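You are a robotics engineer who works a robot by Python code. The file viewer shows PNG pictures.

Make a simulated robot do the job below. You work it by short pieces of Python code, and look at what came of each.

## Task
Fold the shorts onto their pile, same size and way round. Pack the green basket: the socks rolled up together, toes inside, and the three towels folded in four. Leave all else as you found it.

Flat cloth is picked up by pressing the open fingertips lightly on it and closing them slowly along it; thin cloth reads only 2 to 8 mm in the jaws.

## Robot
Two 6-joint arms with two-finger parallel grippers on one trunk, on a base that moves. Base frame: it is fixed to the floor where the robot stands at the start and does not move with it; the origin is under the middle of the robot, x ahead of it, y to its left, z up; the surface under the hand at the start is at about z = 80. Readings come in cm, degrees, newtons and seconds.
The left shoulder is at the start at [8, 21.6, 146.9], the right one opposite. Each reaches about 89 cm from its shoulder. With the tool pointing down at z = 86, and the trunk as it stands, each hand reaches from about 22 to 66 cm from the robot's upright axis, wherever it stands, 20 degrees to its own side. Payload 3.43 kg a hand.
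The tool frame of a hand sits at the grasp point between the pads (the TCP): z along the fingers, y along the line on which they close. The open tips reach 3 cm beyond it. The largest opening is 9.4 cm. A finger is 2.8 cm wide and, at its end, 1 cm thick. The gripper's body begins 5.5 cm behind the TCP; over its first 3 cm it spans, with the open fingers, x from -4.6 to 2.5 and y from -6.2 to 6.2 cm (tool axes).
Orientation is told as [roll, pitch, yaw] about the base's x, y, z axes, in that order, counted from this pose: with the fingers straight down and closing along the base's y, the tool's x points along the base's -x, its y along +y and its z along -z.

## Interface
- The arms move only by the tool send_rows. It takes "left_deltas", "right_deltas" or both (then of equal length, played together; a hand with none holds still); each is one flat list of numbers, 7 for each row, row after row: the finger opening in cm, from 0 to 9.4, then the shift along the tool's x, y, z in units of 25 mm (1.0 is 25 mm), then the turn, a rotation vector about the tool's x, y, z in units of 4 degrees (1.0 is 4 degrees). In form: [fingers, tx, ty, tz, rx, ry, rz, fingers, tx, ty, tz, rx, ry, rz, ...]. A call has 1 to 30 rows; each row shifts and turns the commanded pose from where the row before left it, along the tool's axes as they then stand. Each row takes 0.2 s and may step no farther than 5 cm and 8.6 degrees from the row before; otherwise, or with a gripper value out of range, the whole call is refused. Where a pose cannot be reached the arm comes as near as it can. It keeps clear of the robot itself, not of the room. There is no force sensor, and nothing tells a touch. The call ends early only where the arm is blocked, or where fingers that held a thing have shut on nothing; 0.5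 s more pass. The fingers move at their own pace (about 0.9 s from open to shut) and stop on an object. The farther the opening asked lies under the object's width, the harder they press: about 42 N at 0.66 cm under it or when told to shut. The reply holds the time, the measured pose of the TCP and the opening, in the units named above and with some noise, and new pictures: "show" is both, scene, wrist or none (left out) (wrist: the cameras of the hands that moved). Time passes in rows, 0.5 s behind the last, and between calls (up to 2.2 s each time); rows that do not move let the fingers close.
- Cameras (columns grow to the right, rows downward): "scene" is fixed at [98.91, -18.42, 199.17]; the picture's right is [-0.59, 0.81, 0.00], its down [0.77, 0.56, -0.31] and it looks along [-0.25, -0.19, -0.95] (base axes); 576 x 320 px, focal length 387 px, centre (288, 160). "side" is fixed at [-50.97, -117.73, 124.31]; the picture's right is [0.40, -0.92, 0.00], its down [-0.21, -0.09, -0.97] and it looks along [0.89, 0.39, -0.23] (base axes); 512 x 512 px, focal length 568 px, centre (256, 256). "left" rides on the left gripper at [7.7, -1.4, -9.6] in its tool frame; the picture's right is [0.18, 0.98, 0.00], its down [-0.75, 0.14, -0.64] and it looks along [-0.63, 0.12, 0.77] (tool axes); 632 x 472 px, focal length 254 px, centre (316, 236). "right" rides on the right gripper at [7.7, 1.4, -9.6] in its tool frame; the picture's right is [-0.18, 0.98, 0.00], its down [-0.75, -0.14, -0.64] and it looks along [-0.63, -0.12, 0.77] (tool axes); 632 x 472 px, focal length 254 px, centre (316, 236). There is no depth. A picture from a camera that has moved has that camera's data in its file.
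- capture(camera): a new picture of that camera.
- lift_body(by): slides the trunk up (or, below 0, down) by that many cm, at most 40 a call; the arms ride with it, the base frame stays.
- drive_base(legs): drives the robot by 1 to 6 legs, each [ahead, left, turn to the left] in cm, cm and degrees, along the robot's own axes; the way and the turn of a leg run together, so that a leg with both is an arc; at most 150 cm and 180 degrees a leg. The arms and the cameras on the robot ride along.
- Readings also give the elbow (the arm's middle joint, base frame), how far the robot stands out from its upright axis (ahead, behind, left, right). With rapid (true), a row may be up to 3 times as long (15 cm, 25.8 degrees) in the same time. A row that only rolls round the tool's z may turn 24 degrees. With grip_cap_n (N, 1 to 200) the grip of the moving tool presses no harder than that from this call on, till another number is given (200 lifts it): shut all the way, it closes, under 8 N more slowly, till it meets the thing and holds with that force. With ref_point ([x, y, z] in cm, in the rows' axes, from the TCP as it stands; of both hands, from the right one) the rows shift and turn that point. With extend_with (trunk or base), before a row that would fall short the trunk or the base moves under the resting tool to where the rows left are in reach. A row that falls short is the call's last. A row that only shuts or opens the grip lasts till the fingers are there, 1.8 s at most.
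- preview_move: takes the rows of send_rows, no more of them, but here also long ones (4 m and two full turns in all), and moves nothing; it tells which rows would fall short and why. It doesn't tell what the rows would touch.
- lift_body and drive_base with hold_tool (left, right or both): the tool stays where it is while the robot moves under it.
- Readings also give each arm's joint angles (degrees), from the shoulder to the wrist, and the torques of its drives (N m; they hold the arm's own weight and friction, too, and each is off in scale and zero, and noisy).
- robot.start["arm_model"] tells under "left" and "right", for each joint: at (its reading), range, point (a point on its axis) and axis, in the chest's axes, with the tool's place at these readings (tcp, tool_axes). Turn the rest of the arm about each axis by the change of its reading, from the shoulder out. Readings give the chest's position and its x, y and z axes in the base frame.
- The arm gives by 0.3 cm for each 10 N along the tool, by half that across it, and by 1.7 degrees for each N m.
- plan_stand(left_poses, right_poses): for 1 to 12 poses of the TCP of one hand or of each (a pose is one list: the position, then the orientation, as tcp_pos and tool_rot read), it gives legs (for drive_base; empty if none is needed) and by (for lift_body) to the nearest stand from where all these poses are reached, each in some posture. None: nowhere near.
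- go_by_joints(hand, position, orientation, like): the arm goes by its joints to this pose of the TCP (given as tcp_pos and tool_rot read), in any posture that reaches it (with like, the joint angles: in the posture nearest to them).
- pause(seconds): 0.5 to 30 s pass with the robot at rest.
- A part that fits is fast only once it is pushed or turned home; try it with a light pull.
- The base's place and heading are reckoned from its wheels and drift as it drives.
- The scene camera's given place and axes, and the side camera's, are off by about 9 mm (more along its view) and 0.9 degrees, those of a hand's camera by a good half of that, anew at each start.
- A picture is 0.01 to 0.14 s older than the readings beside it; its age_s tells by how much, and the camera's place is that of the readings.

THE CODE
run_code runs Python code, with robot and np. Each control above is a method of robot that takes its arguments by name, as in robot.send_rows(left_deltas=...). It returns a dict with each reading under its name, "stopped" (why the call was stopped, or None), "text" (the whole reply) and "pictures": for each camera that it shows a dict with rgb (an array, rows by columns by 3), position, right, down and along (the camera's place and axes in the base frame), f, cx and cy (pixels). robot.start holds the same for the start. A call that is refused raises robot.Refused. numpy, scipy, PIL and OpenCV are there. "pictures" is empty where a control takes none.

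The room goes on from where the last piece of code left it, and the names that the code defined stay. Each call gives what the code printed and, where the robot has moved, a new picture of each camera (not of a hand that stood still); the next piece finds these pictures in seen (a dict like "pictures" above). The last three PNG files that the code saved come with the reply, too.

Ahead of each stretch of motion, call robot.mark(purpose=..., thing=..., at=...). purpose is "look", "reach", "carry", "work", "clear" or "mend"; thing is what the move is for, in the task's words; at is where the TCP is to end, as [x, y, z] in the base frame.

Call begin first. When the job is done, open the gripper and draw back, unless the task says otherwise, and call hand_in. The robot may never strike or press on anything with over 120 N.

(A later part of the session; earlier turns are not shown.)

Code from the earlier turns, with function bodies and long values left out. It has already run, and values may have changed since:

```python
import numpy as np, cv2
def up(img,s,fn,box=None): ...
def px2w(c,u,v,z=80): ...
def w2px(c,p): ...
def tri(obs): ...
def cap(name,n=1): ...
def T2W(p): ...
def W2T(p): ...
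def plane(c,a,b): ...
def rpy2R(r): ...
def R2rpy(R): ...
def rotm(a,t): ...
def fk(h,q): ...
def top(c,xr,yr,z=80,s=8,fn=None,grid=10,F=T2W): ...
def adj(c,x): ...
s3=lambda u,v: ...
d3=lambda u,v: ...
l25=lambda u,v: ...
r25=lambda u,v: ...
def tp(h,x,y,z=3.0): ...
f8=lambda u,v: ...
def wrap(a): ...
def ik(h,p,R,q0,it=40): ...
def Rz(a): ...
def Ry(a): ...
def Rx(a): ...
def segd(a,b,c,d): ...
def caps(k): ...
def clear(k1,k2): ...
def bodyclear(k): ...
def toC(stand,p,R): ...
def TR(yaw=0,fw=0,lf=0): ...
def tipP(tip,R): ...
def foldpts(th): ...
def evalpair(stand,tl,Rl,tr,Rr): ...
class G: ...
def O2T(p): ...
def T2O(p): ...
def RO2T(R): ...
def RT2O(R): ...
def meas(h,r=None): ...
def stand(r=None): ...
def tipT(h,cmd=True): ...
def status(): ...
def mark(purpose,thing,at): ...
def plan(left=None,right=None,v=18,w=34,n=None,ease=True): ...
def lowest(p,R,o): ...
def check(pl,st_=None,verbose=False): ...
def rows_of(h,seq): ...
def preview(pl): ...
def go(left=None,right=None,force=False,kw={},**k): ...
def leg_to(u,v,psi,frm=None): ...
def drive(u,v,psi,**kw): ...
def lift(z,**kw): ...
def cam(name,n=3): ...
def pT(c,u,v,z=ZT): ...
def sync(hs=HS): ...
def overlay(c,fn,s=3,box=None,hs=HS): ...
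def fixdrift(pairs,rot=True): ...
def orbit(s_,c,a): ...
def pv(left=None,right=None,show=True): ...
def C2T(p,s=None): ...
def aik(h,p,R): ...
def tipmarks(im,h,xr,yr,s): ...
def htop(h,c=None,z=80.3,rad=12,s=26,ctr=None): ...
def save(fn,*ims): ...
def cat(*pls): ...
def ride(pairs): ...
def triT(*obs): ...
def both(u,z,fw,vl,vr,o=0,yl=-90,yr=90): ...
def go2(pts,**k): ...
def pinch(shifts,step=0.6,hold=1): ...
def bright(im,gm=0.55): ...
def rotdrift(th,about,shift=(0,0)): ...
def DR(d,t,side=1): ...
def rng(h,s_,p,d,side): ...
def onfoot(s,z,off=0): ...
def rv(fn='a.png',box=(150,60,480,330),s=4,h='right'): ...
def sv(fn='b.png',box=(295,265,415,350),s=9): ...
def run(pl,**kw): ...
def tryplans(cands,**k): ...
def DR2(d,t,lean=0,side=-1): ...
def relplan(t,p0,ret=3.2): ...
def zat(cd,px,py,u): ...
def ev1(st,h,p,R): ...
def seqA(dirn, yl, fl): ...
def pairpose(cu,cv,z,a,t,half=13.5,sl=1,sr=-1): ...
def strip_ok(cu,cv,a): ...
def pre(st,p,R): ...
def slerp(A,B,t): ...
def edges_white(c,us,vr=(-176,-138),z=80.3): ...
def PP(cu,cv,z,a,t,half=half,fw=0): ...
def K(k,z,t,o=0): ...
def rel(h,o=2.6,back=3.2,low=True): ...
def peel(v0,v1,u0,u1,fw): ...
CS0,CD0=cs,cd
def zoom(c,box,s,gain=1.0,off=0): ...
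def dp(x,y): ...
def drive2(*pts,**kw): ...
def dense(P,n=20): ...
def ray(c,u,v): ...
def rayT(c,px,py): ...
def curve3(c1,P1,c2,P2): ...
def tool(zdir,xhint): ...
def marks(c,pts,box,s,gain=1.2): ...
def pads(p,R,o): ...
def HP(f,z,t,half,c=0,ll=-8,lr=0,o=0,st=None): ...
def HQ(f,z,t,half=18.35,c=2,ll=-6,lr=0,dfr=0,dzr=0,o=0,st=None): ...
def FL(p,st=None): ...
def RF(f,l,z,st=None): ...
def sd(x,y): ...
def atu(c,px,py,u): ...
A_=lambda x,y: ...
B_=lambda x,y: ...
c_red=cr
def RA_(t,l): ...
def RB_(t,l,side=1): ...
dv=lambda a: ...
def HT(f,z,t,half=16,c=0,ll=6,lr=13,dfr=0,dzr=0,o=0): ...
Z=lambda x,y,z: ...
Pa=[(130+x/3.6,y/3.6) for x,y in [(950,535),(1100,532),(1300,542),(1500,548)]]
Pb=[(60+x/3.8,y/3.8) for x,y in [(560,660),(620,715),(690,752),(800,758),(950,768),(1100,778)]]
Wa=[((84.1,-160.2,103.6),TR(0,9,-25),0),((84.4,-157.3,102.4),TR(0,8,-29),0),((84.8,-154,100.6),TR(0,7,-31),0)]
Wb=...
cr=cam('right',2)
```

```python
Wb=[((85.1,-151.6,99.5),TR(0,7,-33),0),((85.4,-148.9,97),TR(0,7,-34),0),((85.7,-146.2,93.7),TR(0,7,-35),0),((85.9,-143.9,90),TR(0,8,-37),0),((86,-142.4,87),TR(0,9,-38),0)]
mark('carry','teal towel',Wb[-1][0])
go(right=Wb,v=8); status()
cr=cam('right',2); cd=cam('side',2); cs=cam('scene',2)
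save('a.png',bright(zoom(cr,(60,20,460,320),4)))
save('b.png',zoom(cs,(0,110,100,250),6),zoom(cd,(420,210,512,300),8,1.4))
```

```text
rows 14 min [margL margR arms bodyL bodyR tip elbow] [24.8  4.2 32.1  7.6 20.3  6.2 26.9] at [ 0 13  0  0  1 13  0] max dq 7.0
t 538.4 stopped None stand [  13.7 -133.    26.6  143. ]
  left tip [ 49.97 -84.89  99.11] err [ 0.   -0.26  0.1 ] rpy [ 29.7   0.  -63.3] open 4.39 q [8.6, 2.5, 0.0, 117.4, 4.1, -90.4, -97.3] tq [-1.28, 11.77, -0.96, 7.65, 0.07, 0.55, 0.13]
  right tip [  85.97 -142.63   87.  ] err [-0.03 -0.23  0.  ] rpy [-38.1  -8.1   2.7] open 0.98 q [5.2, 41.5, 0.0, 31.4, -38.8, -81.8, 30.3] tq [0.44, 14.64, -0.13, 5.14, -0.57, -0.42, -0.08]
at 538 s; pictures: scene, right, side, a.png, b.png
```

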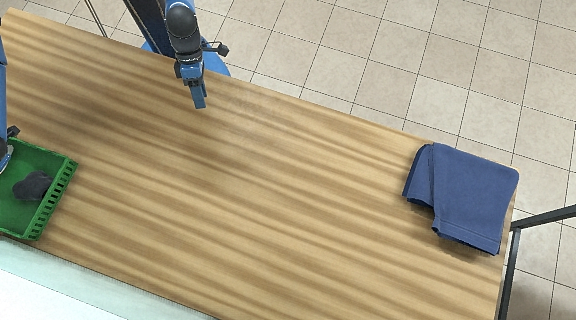

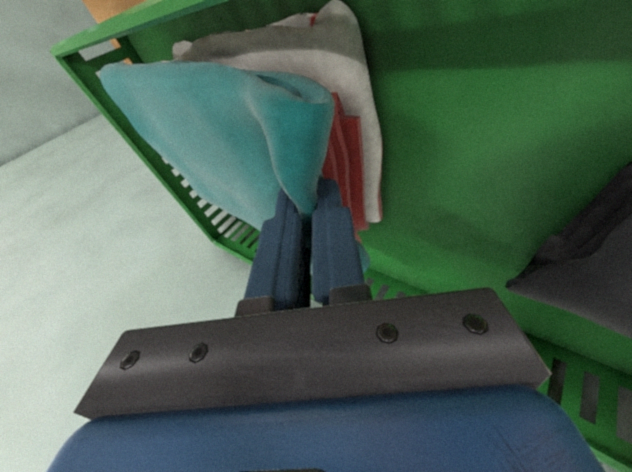

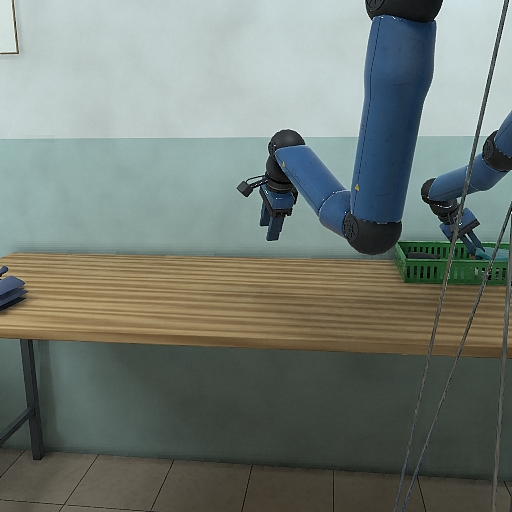

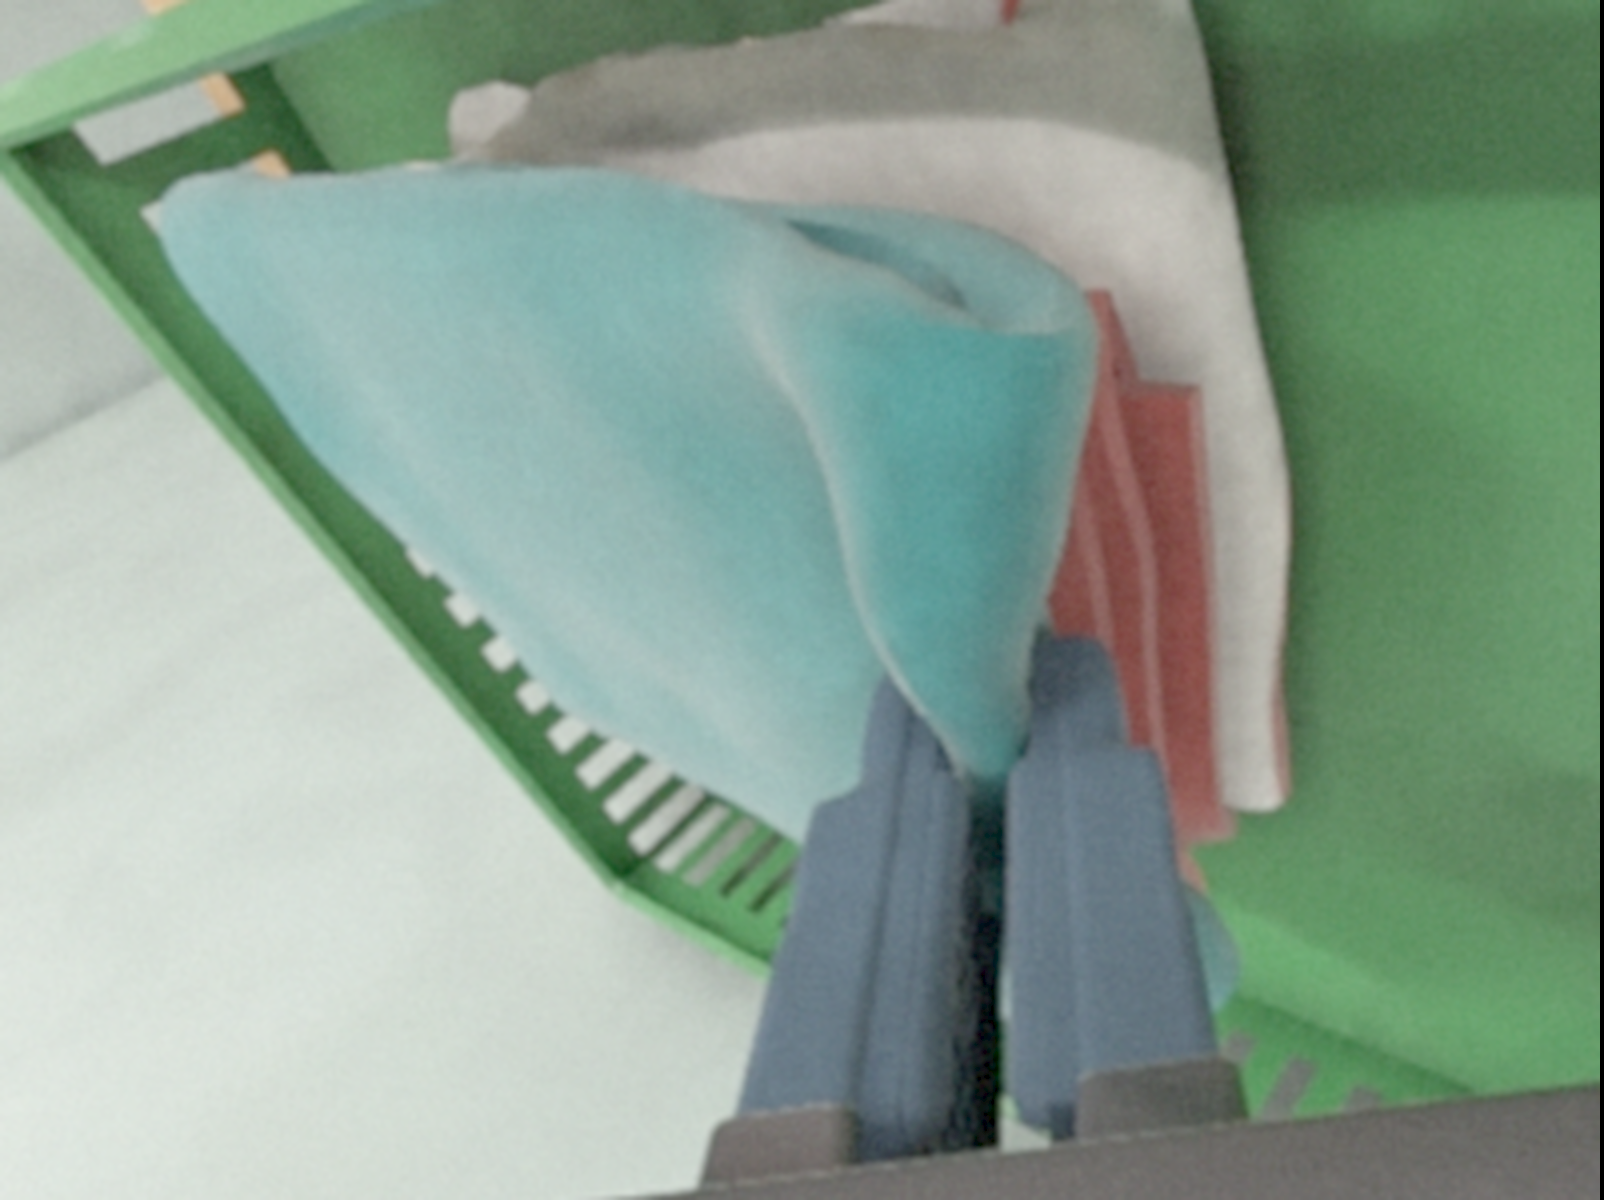

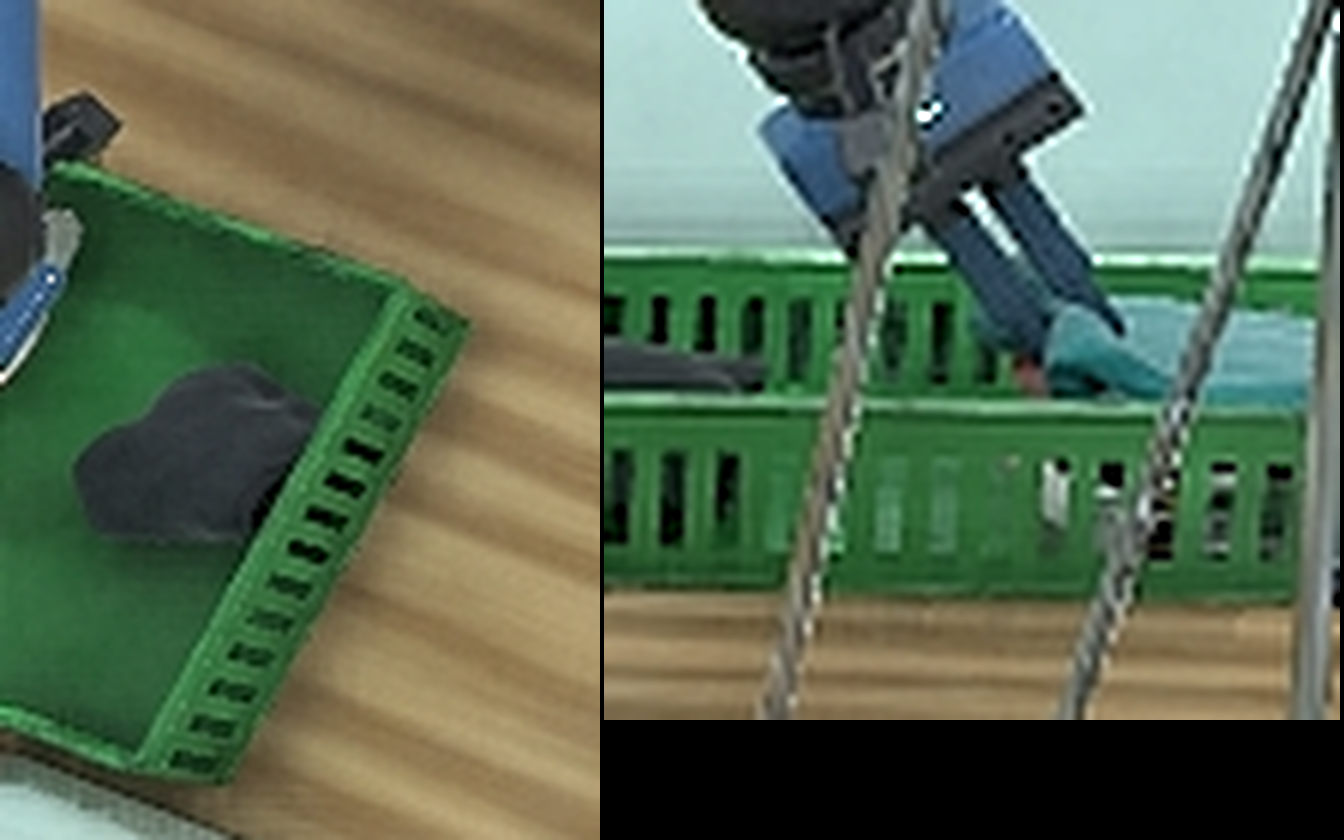

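```python
c_t0=cr
W=rel('right',o=3.2,back=4.3)+[((85,-143,95),TR(0,10,-20),3.6),((84,-155,101),TR(0,14,10),4.5)]
mark('clear','teal towel',W[-1][0])
pl=plan(right=W,v=11,w=30); m=check(pl)
if min(m[:2])>0.5: run(pl)
status()
cr=cam('right',3); cd=cam('side',3); cs=cam('scene',3)
save('a.png',bright(zoom(cr,(100,0,520,240),3.9)))
top(cr,(72,104),(-170,-132),z=86.3,s=26,fn='b.png',grid=5);
save('c.png',zoom(cs,(0,110,100,250),6),zoom(cd,(420,210,512,300),8,1.4))
```

```text
rows 16 min [margL margR arms bodyL bodyR tip elbow] [24.8  4.7 32.1  7.6 18.9  5.8 26.9] at [0 0 0 0 9 1 0] max dq 11.0
t 542.1 stopped None stand [  13.7 -133.    26.6  143. ]
  left tip [ 49.97 -84.88  99.1 ] err [ 0.01 -0.24  0.09] rpy [ 29.7   0.  -63.2] open 4.39 q [8.6, 2.5, 0.0, 117.4, 4.1, -90.4, -97.3] tq [-0.99, 10.78, -0.98, 7.37, 0.06, 0.56, 0.12]
  right tip [  83.96 -155.3   100.98] err [-0.04 -0.3  -0.02] rpy [  9.9 -13.9  -1.1] open 4.58 q [39.0, 25.8, 0.0, 91.9, 13.0, -105.6, -7.7] tq [-0.3, 12.22, -0.13, 5.52, 0.11, 0.35, 0.03]
at 542 s; pictures: scene, right, side, a.png, b.png, c.png
```

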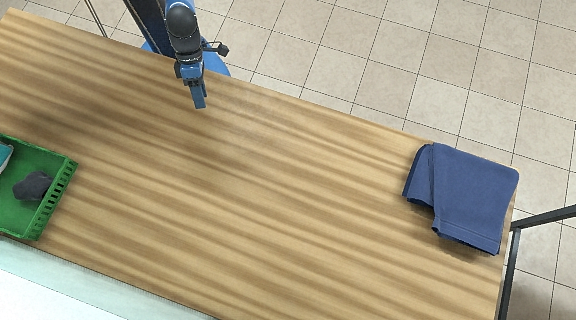

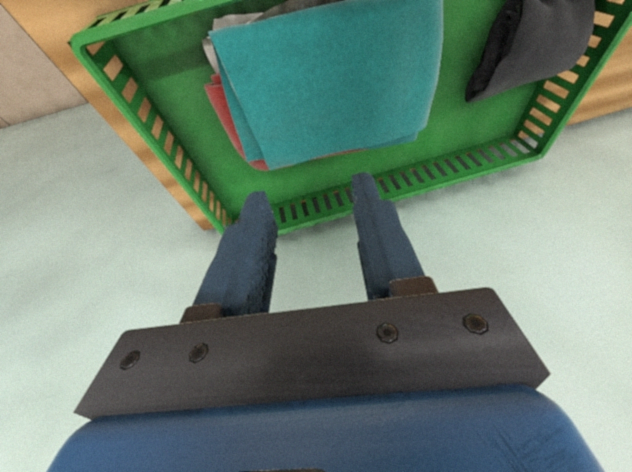

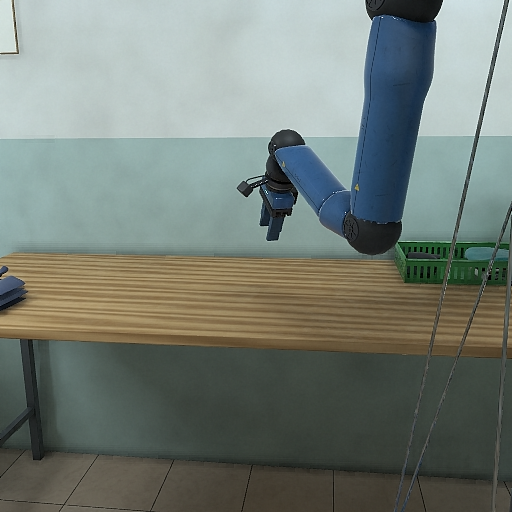

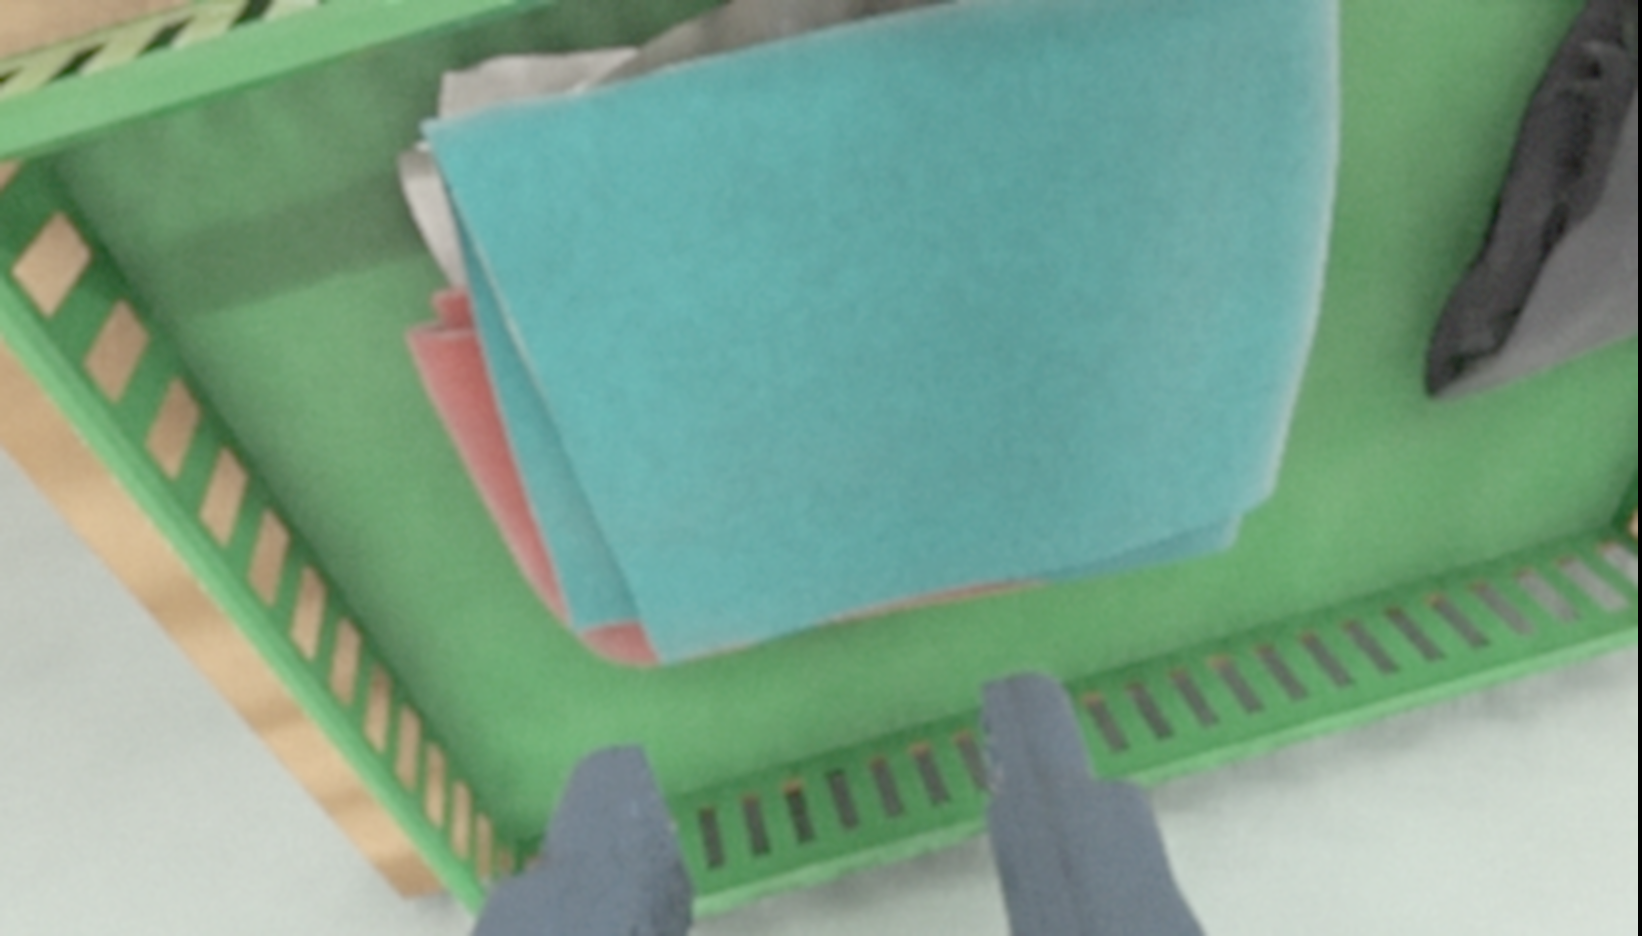

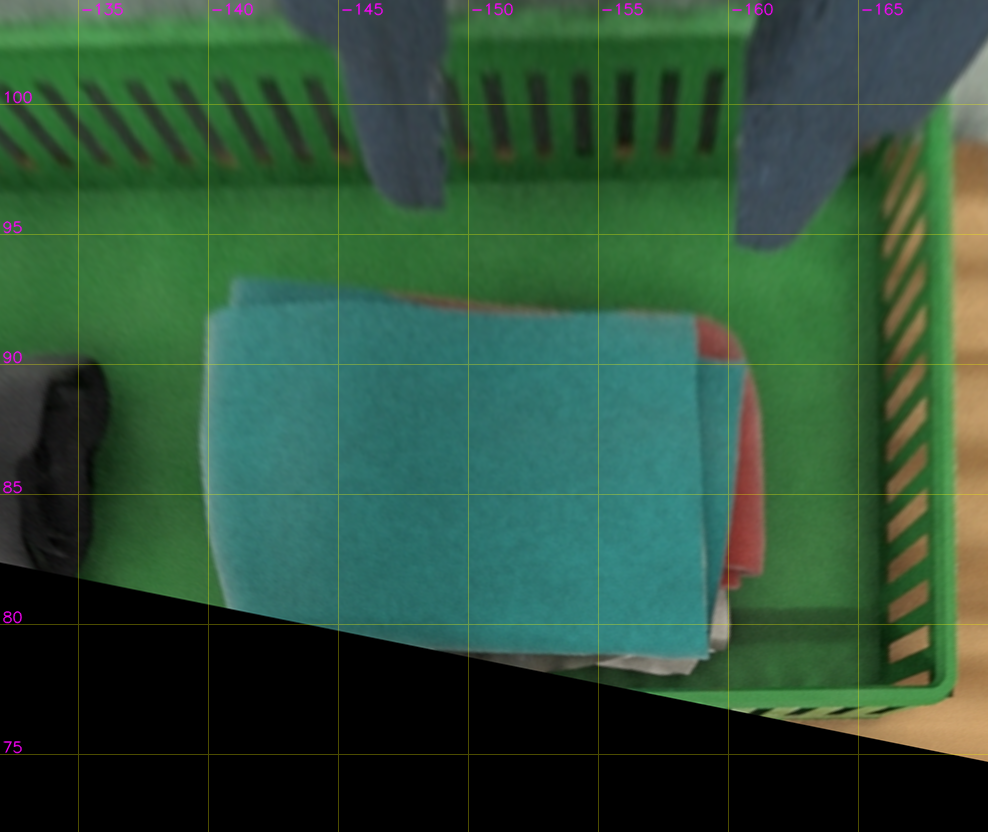

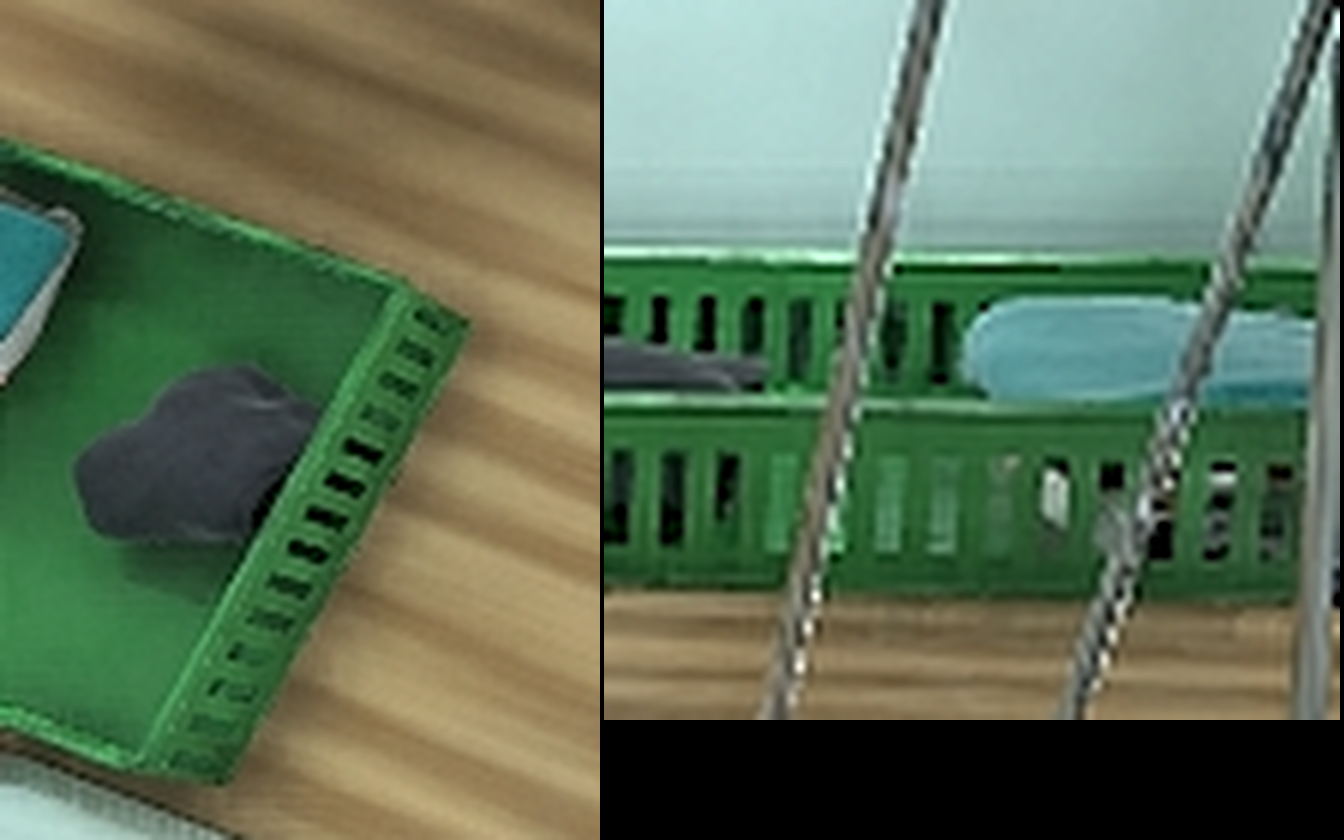

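```python
c_fin=cr
a=stand()[2]
W=[((74,-153,103),TR(6,22,8),5.5),(RF(50,-33,102),TR(14,30,6),6)]
mark('clear','teal towel',W[-1][0])
go(right=W,v=16,w=30); status()
cs=cam('scene',5); cd=cam('side',5); cr=cam('right',3)
s0=robot.start['pictures']['scene']['rgb']
save('a.png',cv2.resize(s0,None,fx=1.6,fy=1.6,interpolation=cv2.INTER_CUBIC),zoom(cs,(0,0,576,320),1.6))
save('b.png',bright(zoom(cr,(100,0,560,300),3.4)))
save('c.png',zoom(CS0,(390,125,530,265),5.5,1.3),zoom(cs,(390,125,530,265),5.5,1.3))
```

```text
rows 10 min [margL margR arms bodyL bodyR tip elbow] [24.8  5.4 32.1  7.6  6.7 20.4 26.7] at [0 2 0 0 9 0 9] max dq 9.0
t 544.7 stopped None stand [  13.7 -133.    26.6  143. ]
  left tip [ 49.98 -84.9   99.11] err [ 0.01 -0.27  0.1 ] rpy [ 29.7   0.  -63.3] open 4.39 q [8.6, 2.5, 0.0, 117.4, 4.1, -90.4, -97.3] tq [-0.89, 11.2, -1.46, 8.13, 0.1, 0.56, 0.1]
  right tip [  73.17 -140.4   102.01] err [-0.03 -0.27  0.01] rpy [ -1.6 -30.4  14.3] open 5.98 q [15.6, -0.1, 0.0, 125.9, 0.1, -95.4, -2.9] tq [0.89, 6.13, -0.2, 5.47, 0.07, 0.8, -0.07]
at 545 s; pictures: scene, right, side, a.png, b.png, c.png
```

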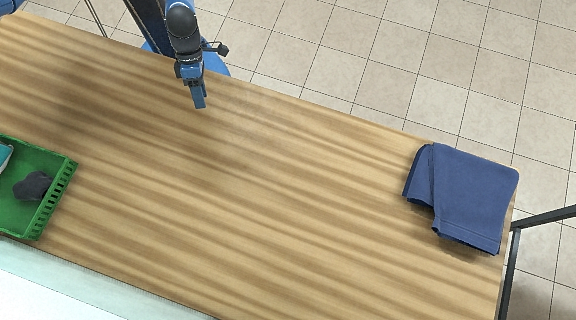

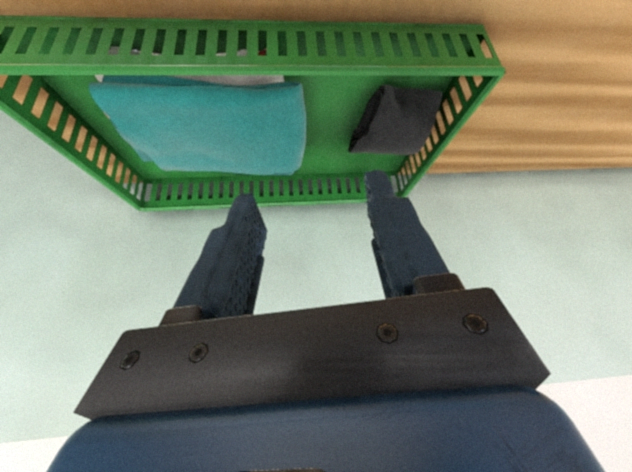

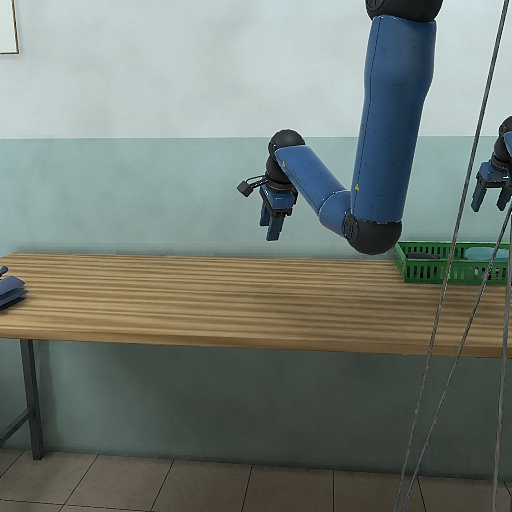

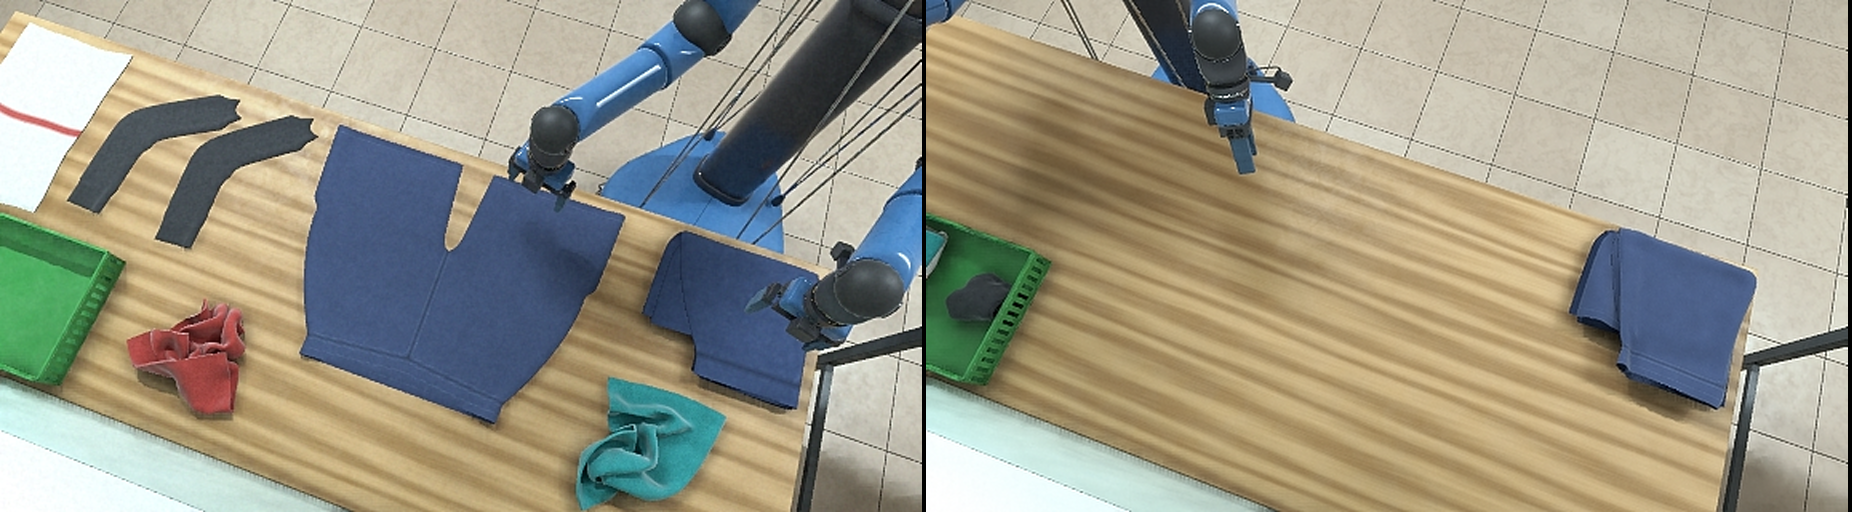

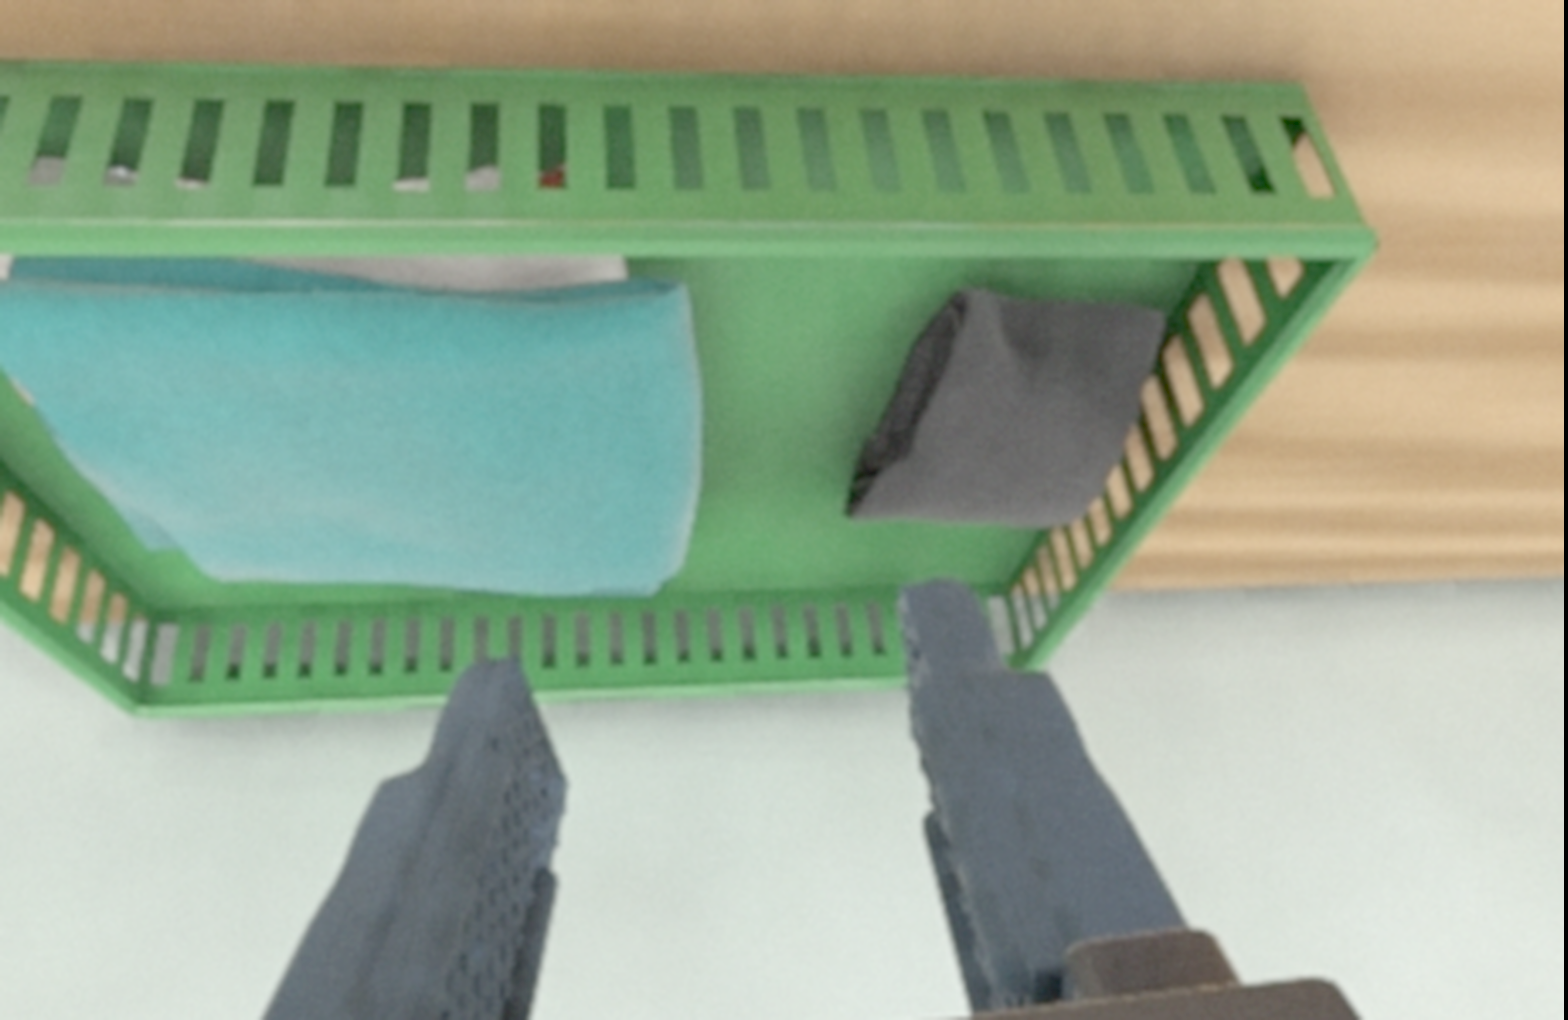

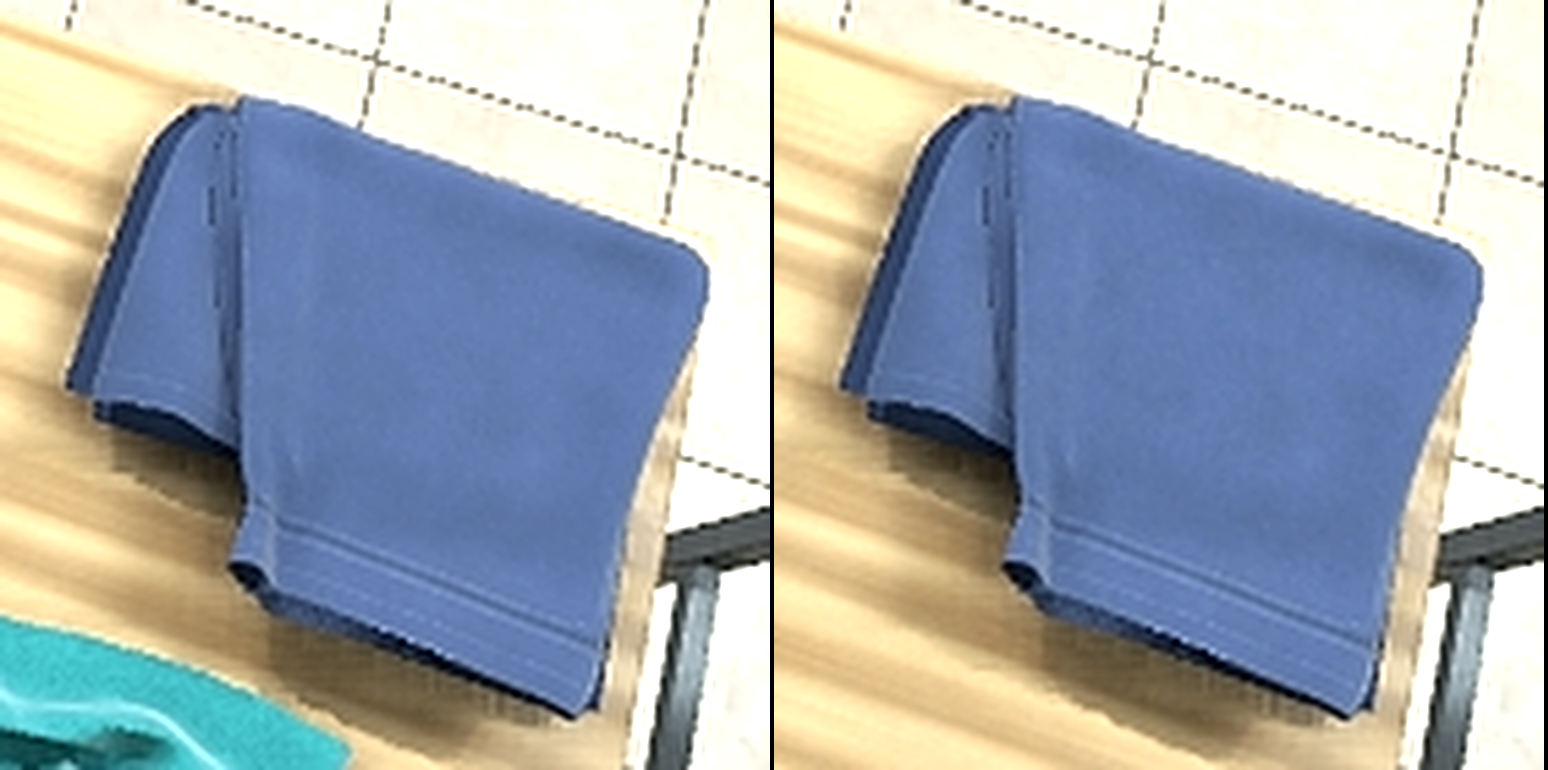

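```python
F_=lambda x,y:(c_fin,100+x/3.9,y/3.9); G_=lambda x,y:(cr,100+x/3.4,y/3.4)
print('top far',triT(F_(665,665),G_(215,580)))
print('bottom far',triT(F_(577,628),G_(152,549)))
print('fold far',triT(F_(1230,548),G_(655,595)))
print('near',triT(F_(424,125),(cr,90,85)))
print('basket',pT(cr,100+1300/3.4,84/3.4,80),pT(cr,100+135/3.4,716/3.4,86.7))
```

```text
top far (array([  91.4, -158.6,   87. ]), [array([-0.7, -0.5]), array([0.6, 0.5])])
bottom far (array([  90. , -160.5,   86.3]), [array([0.6, 0.3]), array([-0.5, -0.3])])
fold far (array([  93.1, -141.2,   86.8]), [array([0.8, 0.6]), array([-0.5, -0.7])])
near (array([  78.7, -159.1,   86.5]), [array([0.6, 0.4]), array([-0.6, -0.3])])
basket [  76.48955666 -120.77593368   80.        ] [ 103.49853982 -168.34703656   86.7       ]
at 545 s; pictures: none, as the robot has not moved
```

Request:
hand_in()

```text
Handed in.
```

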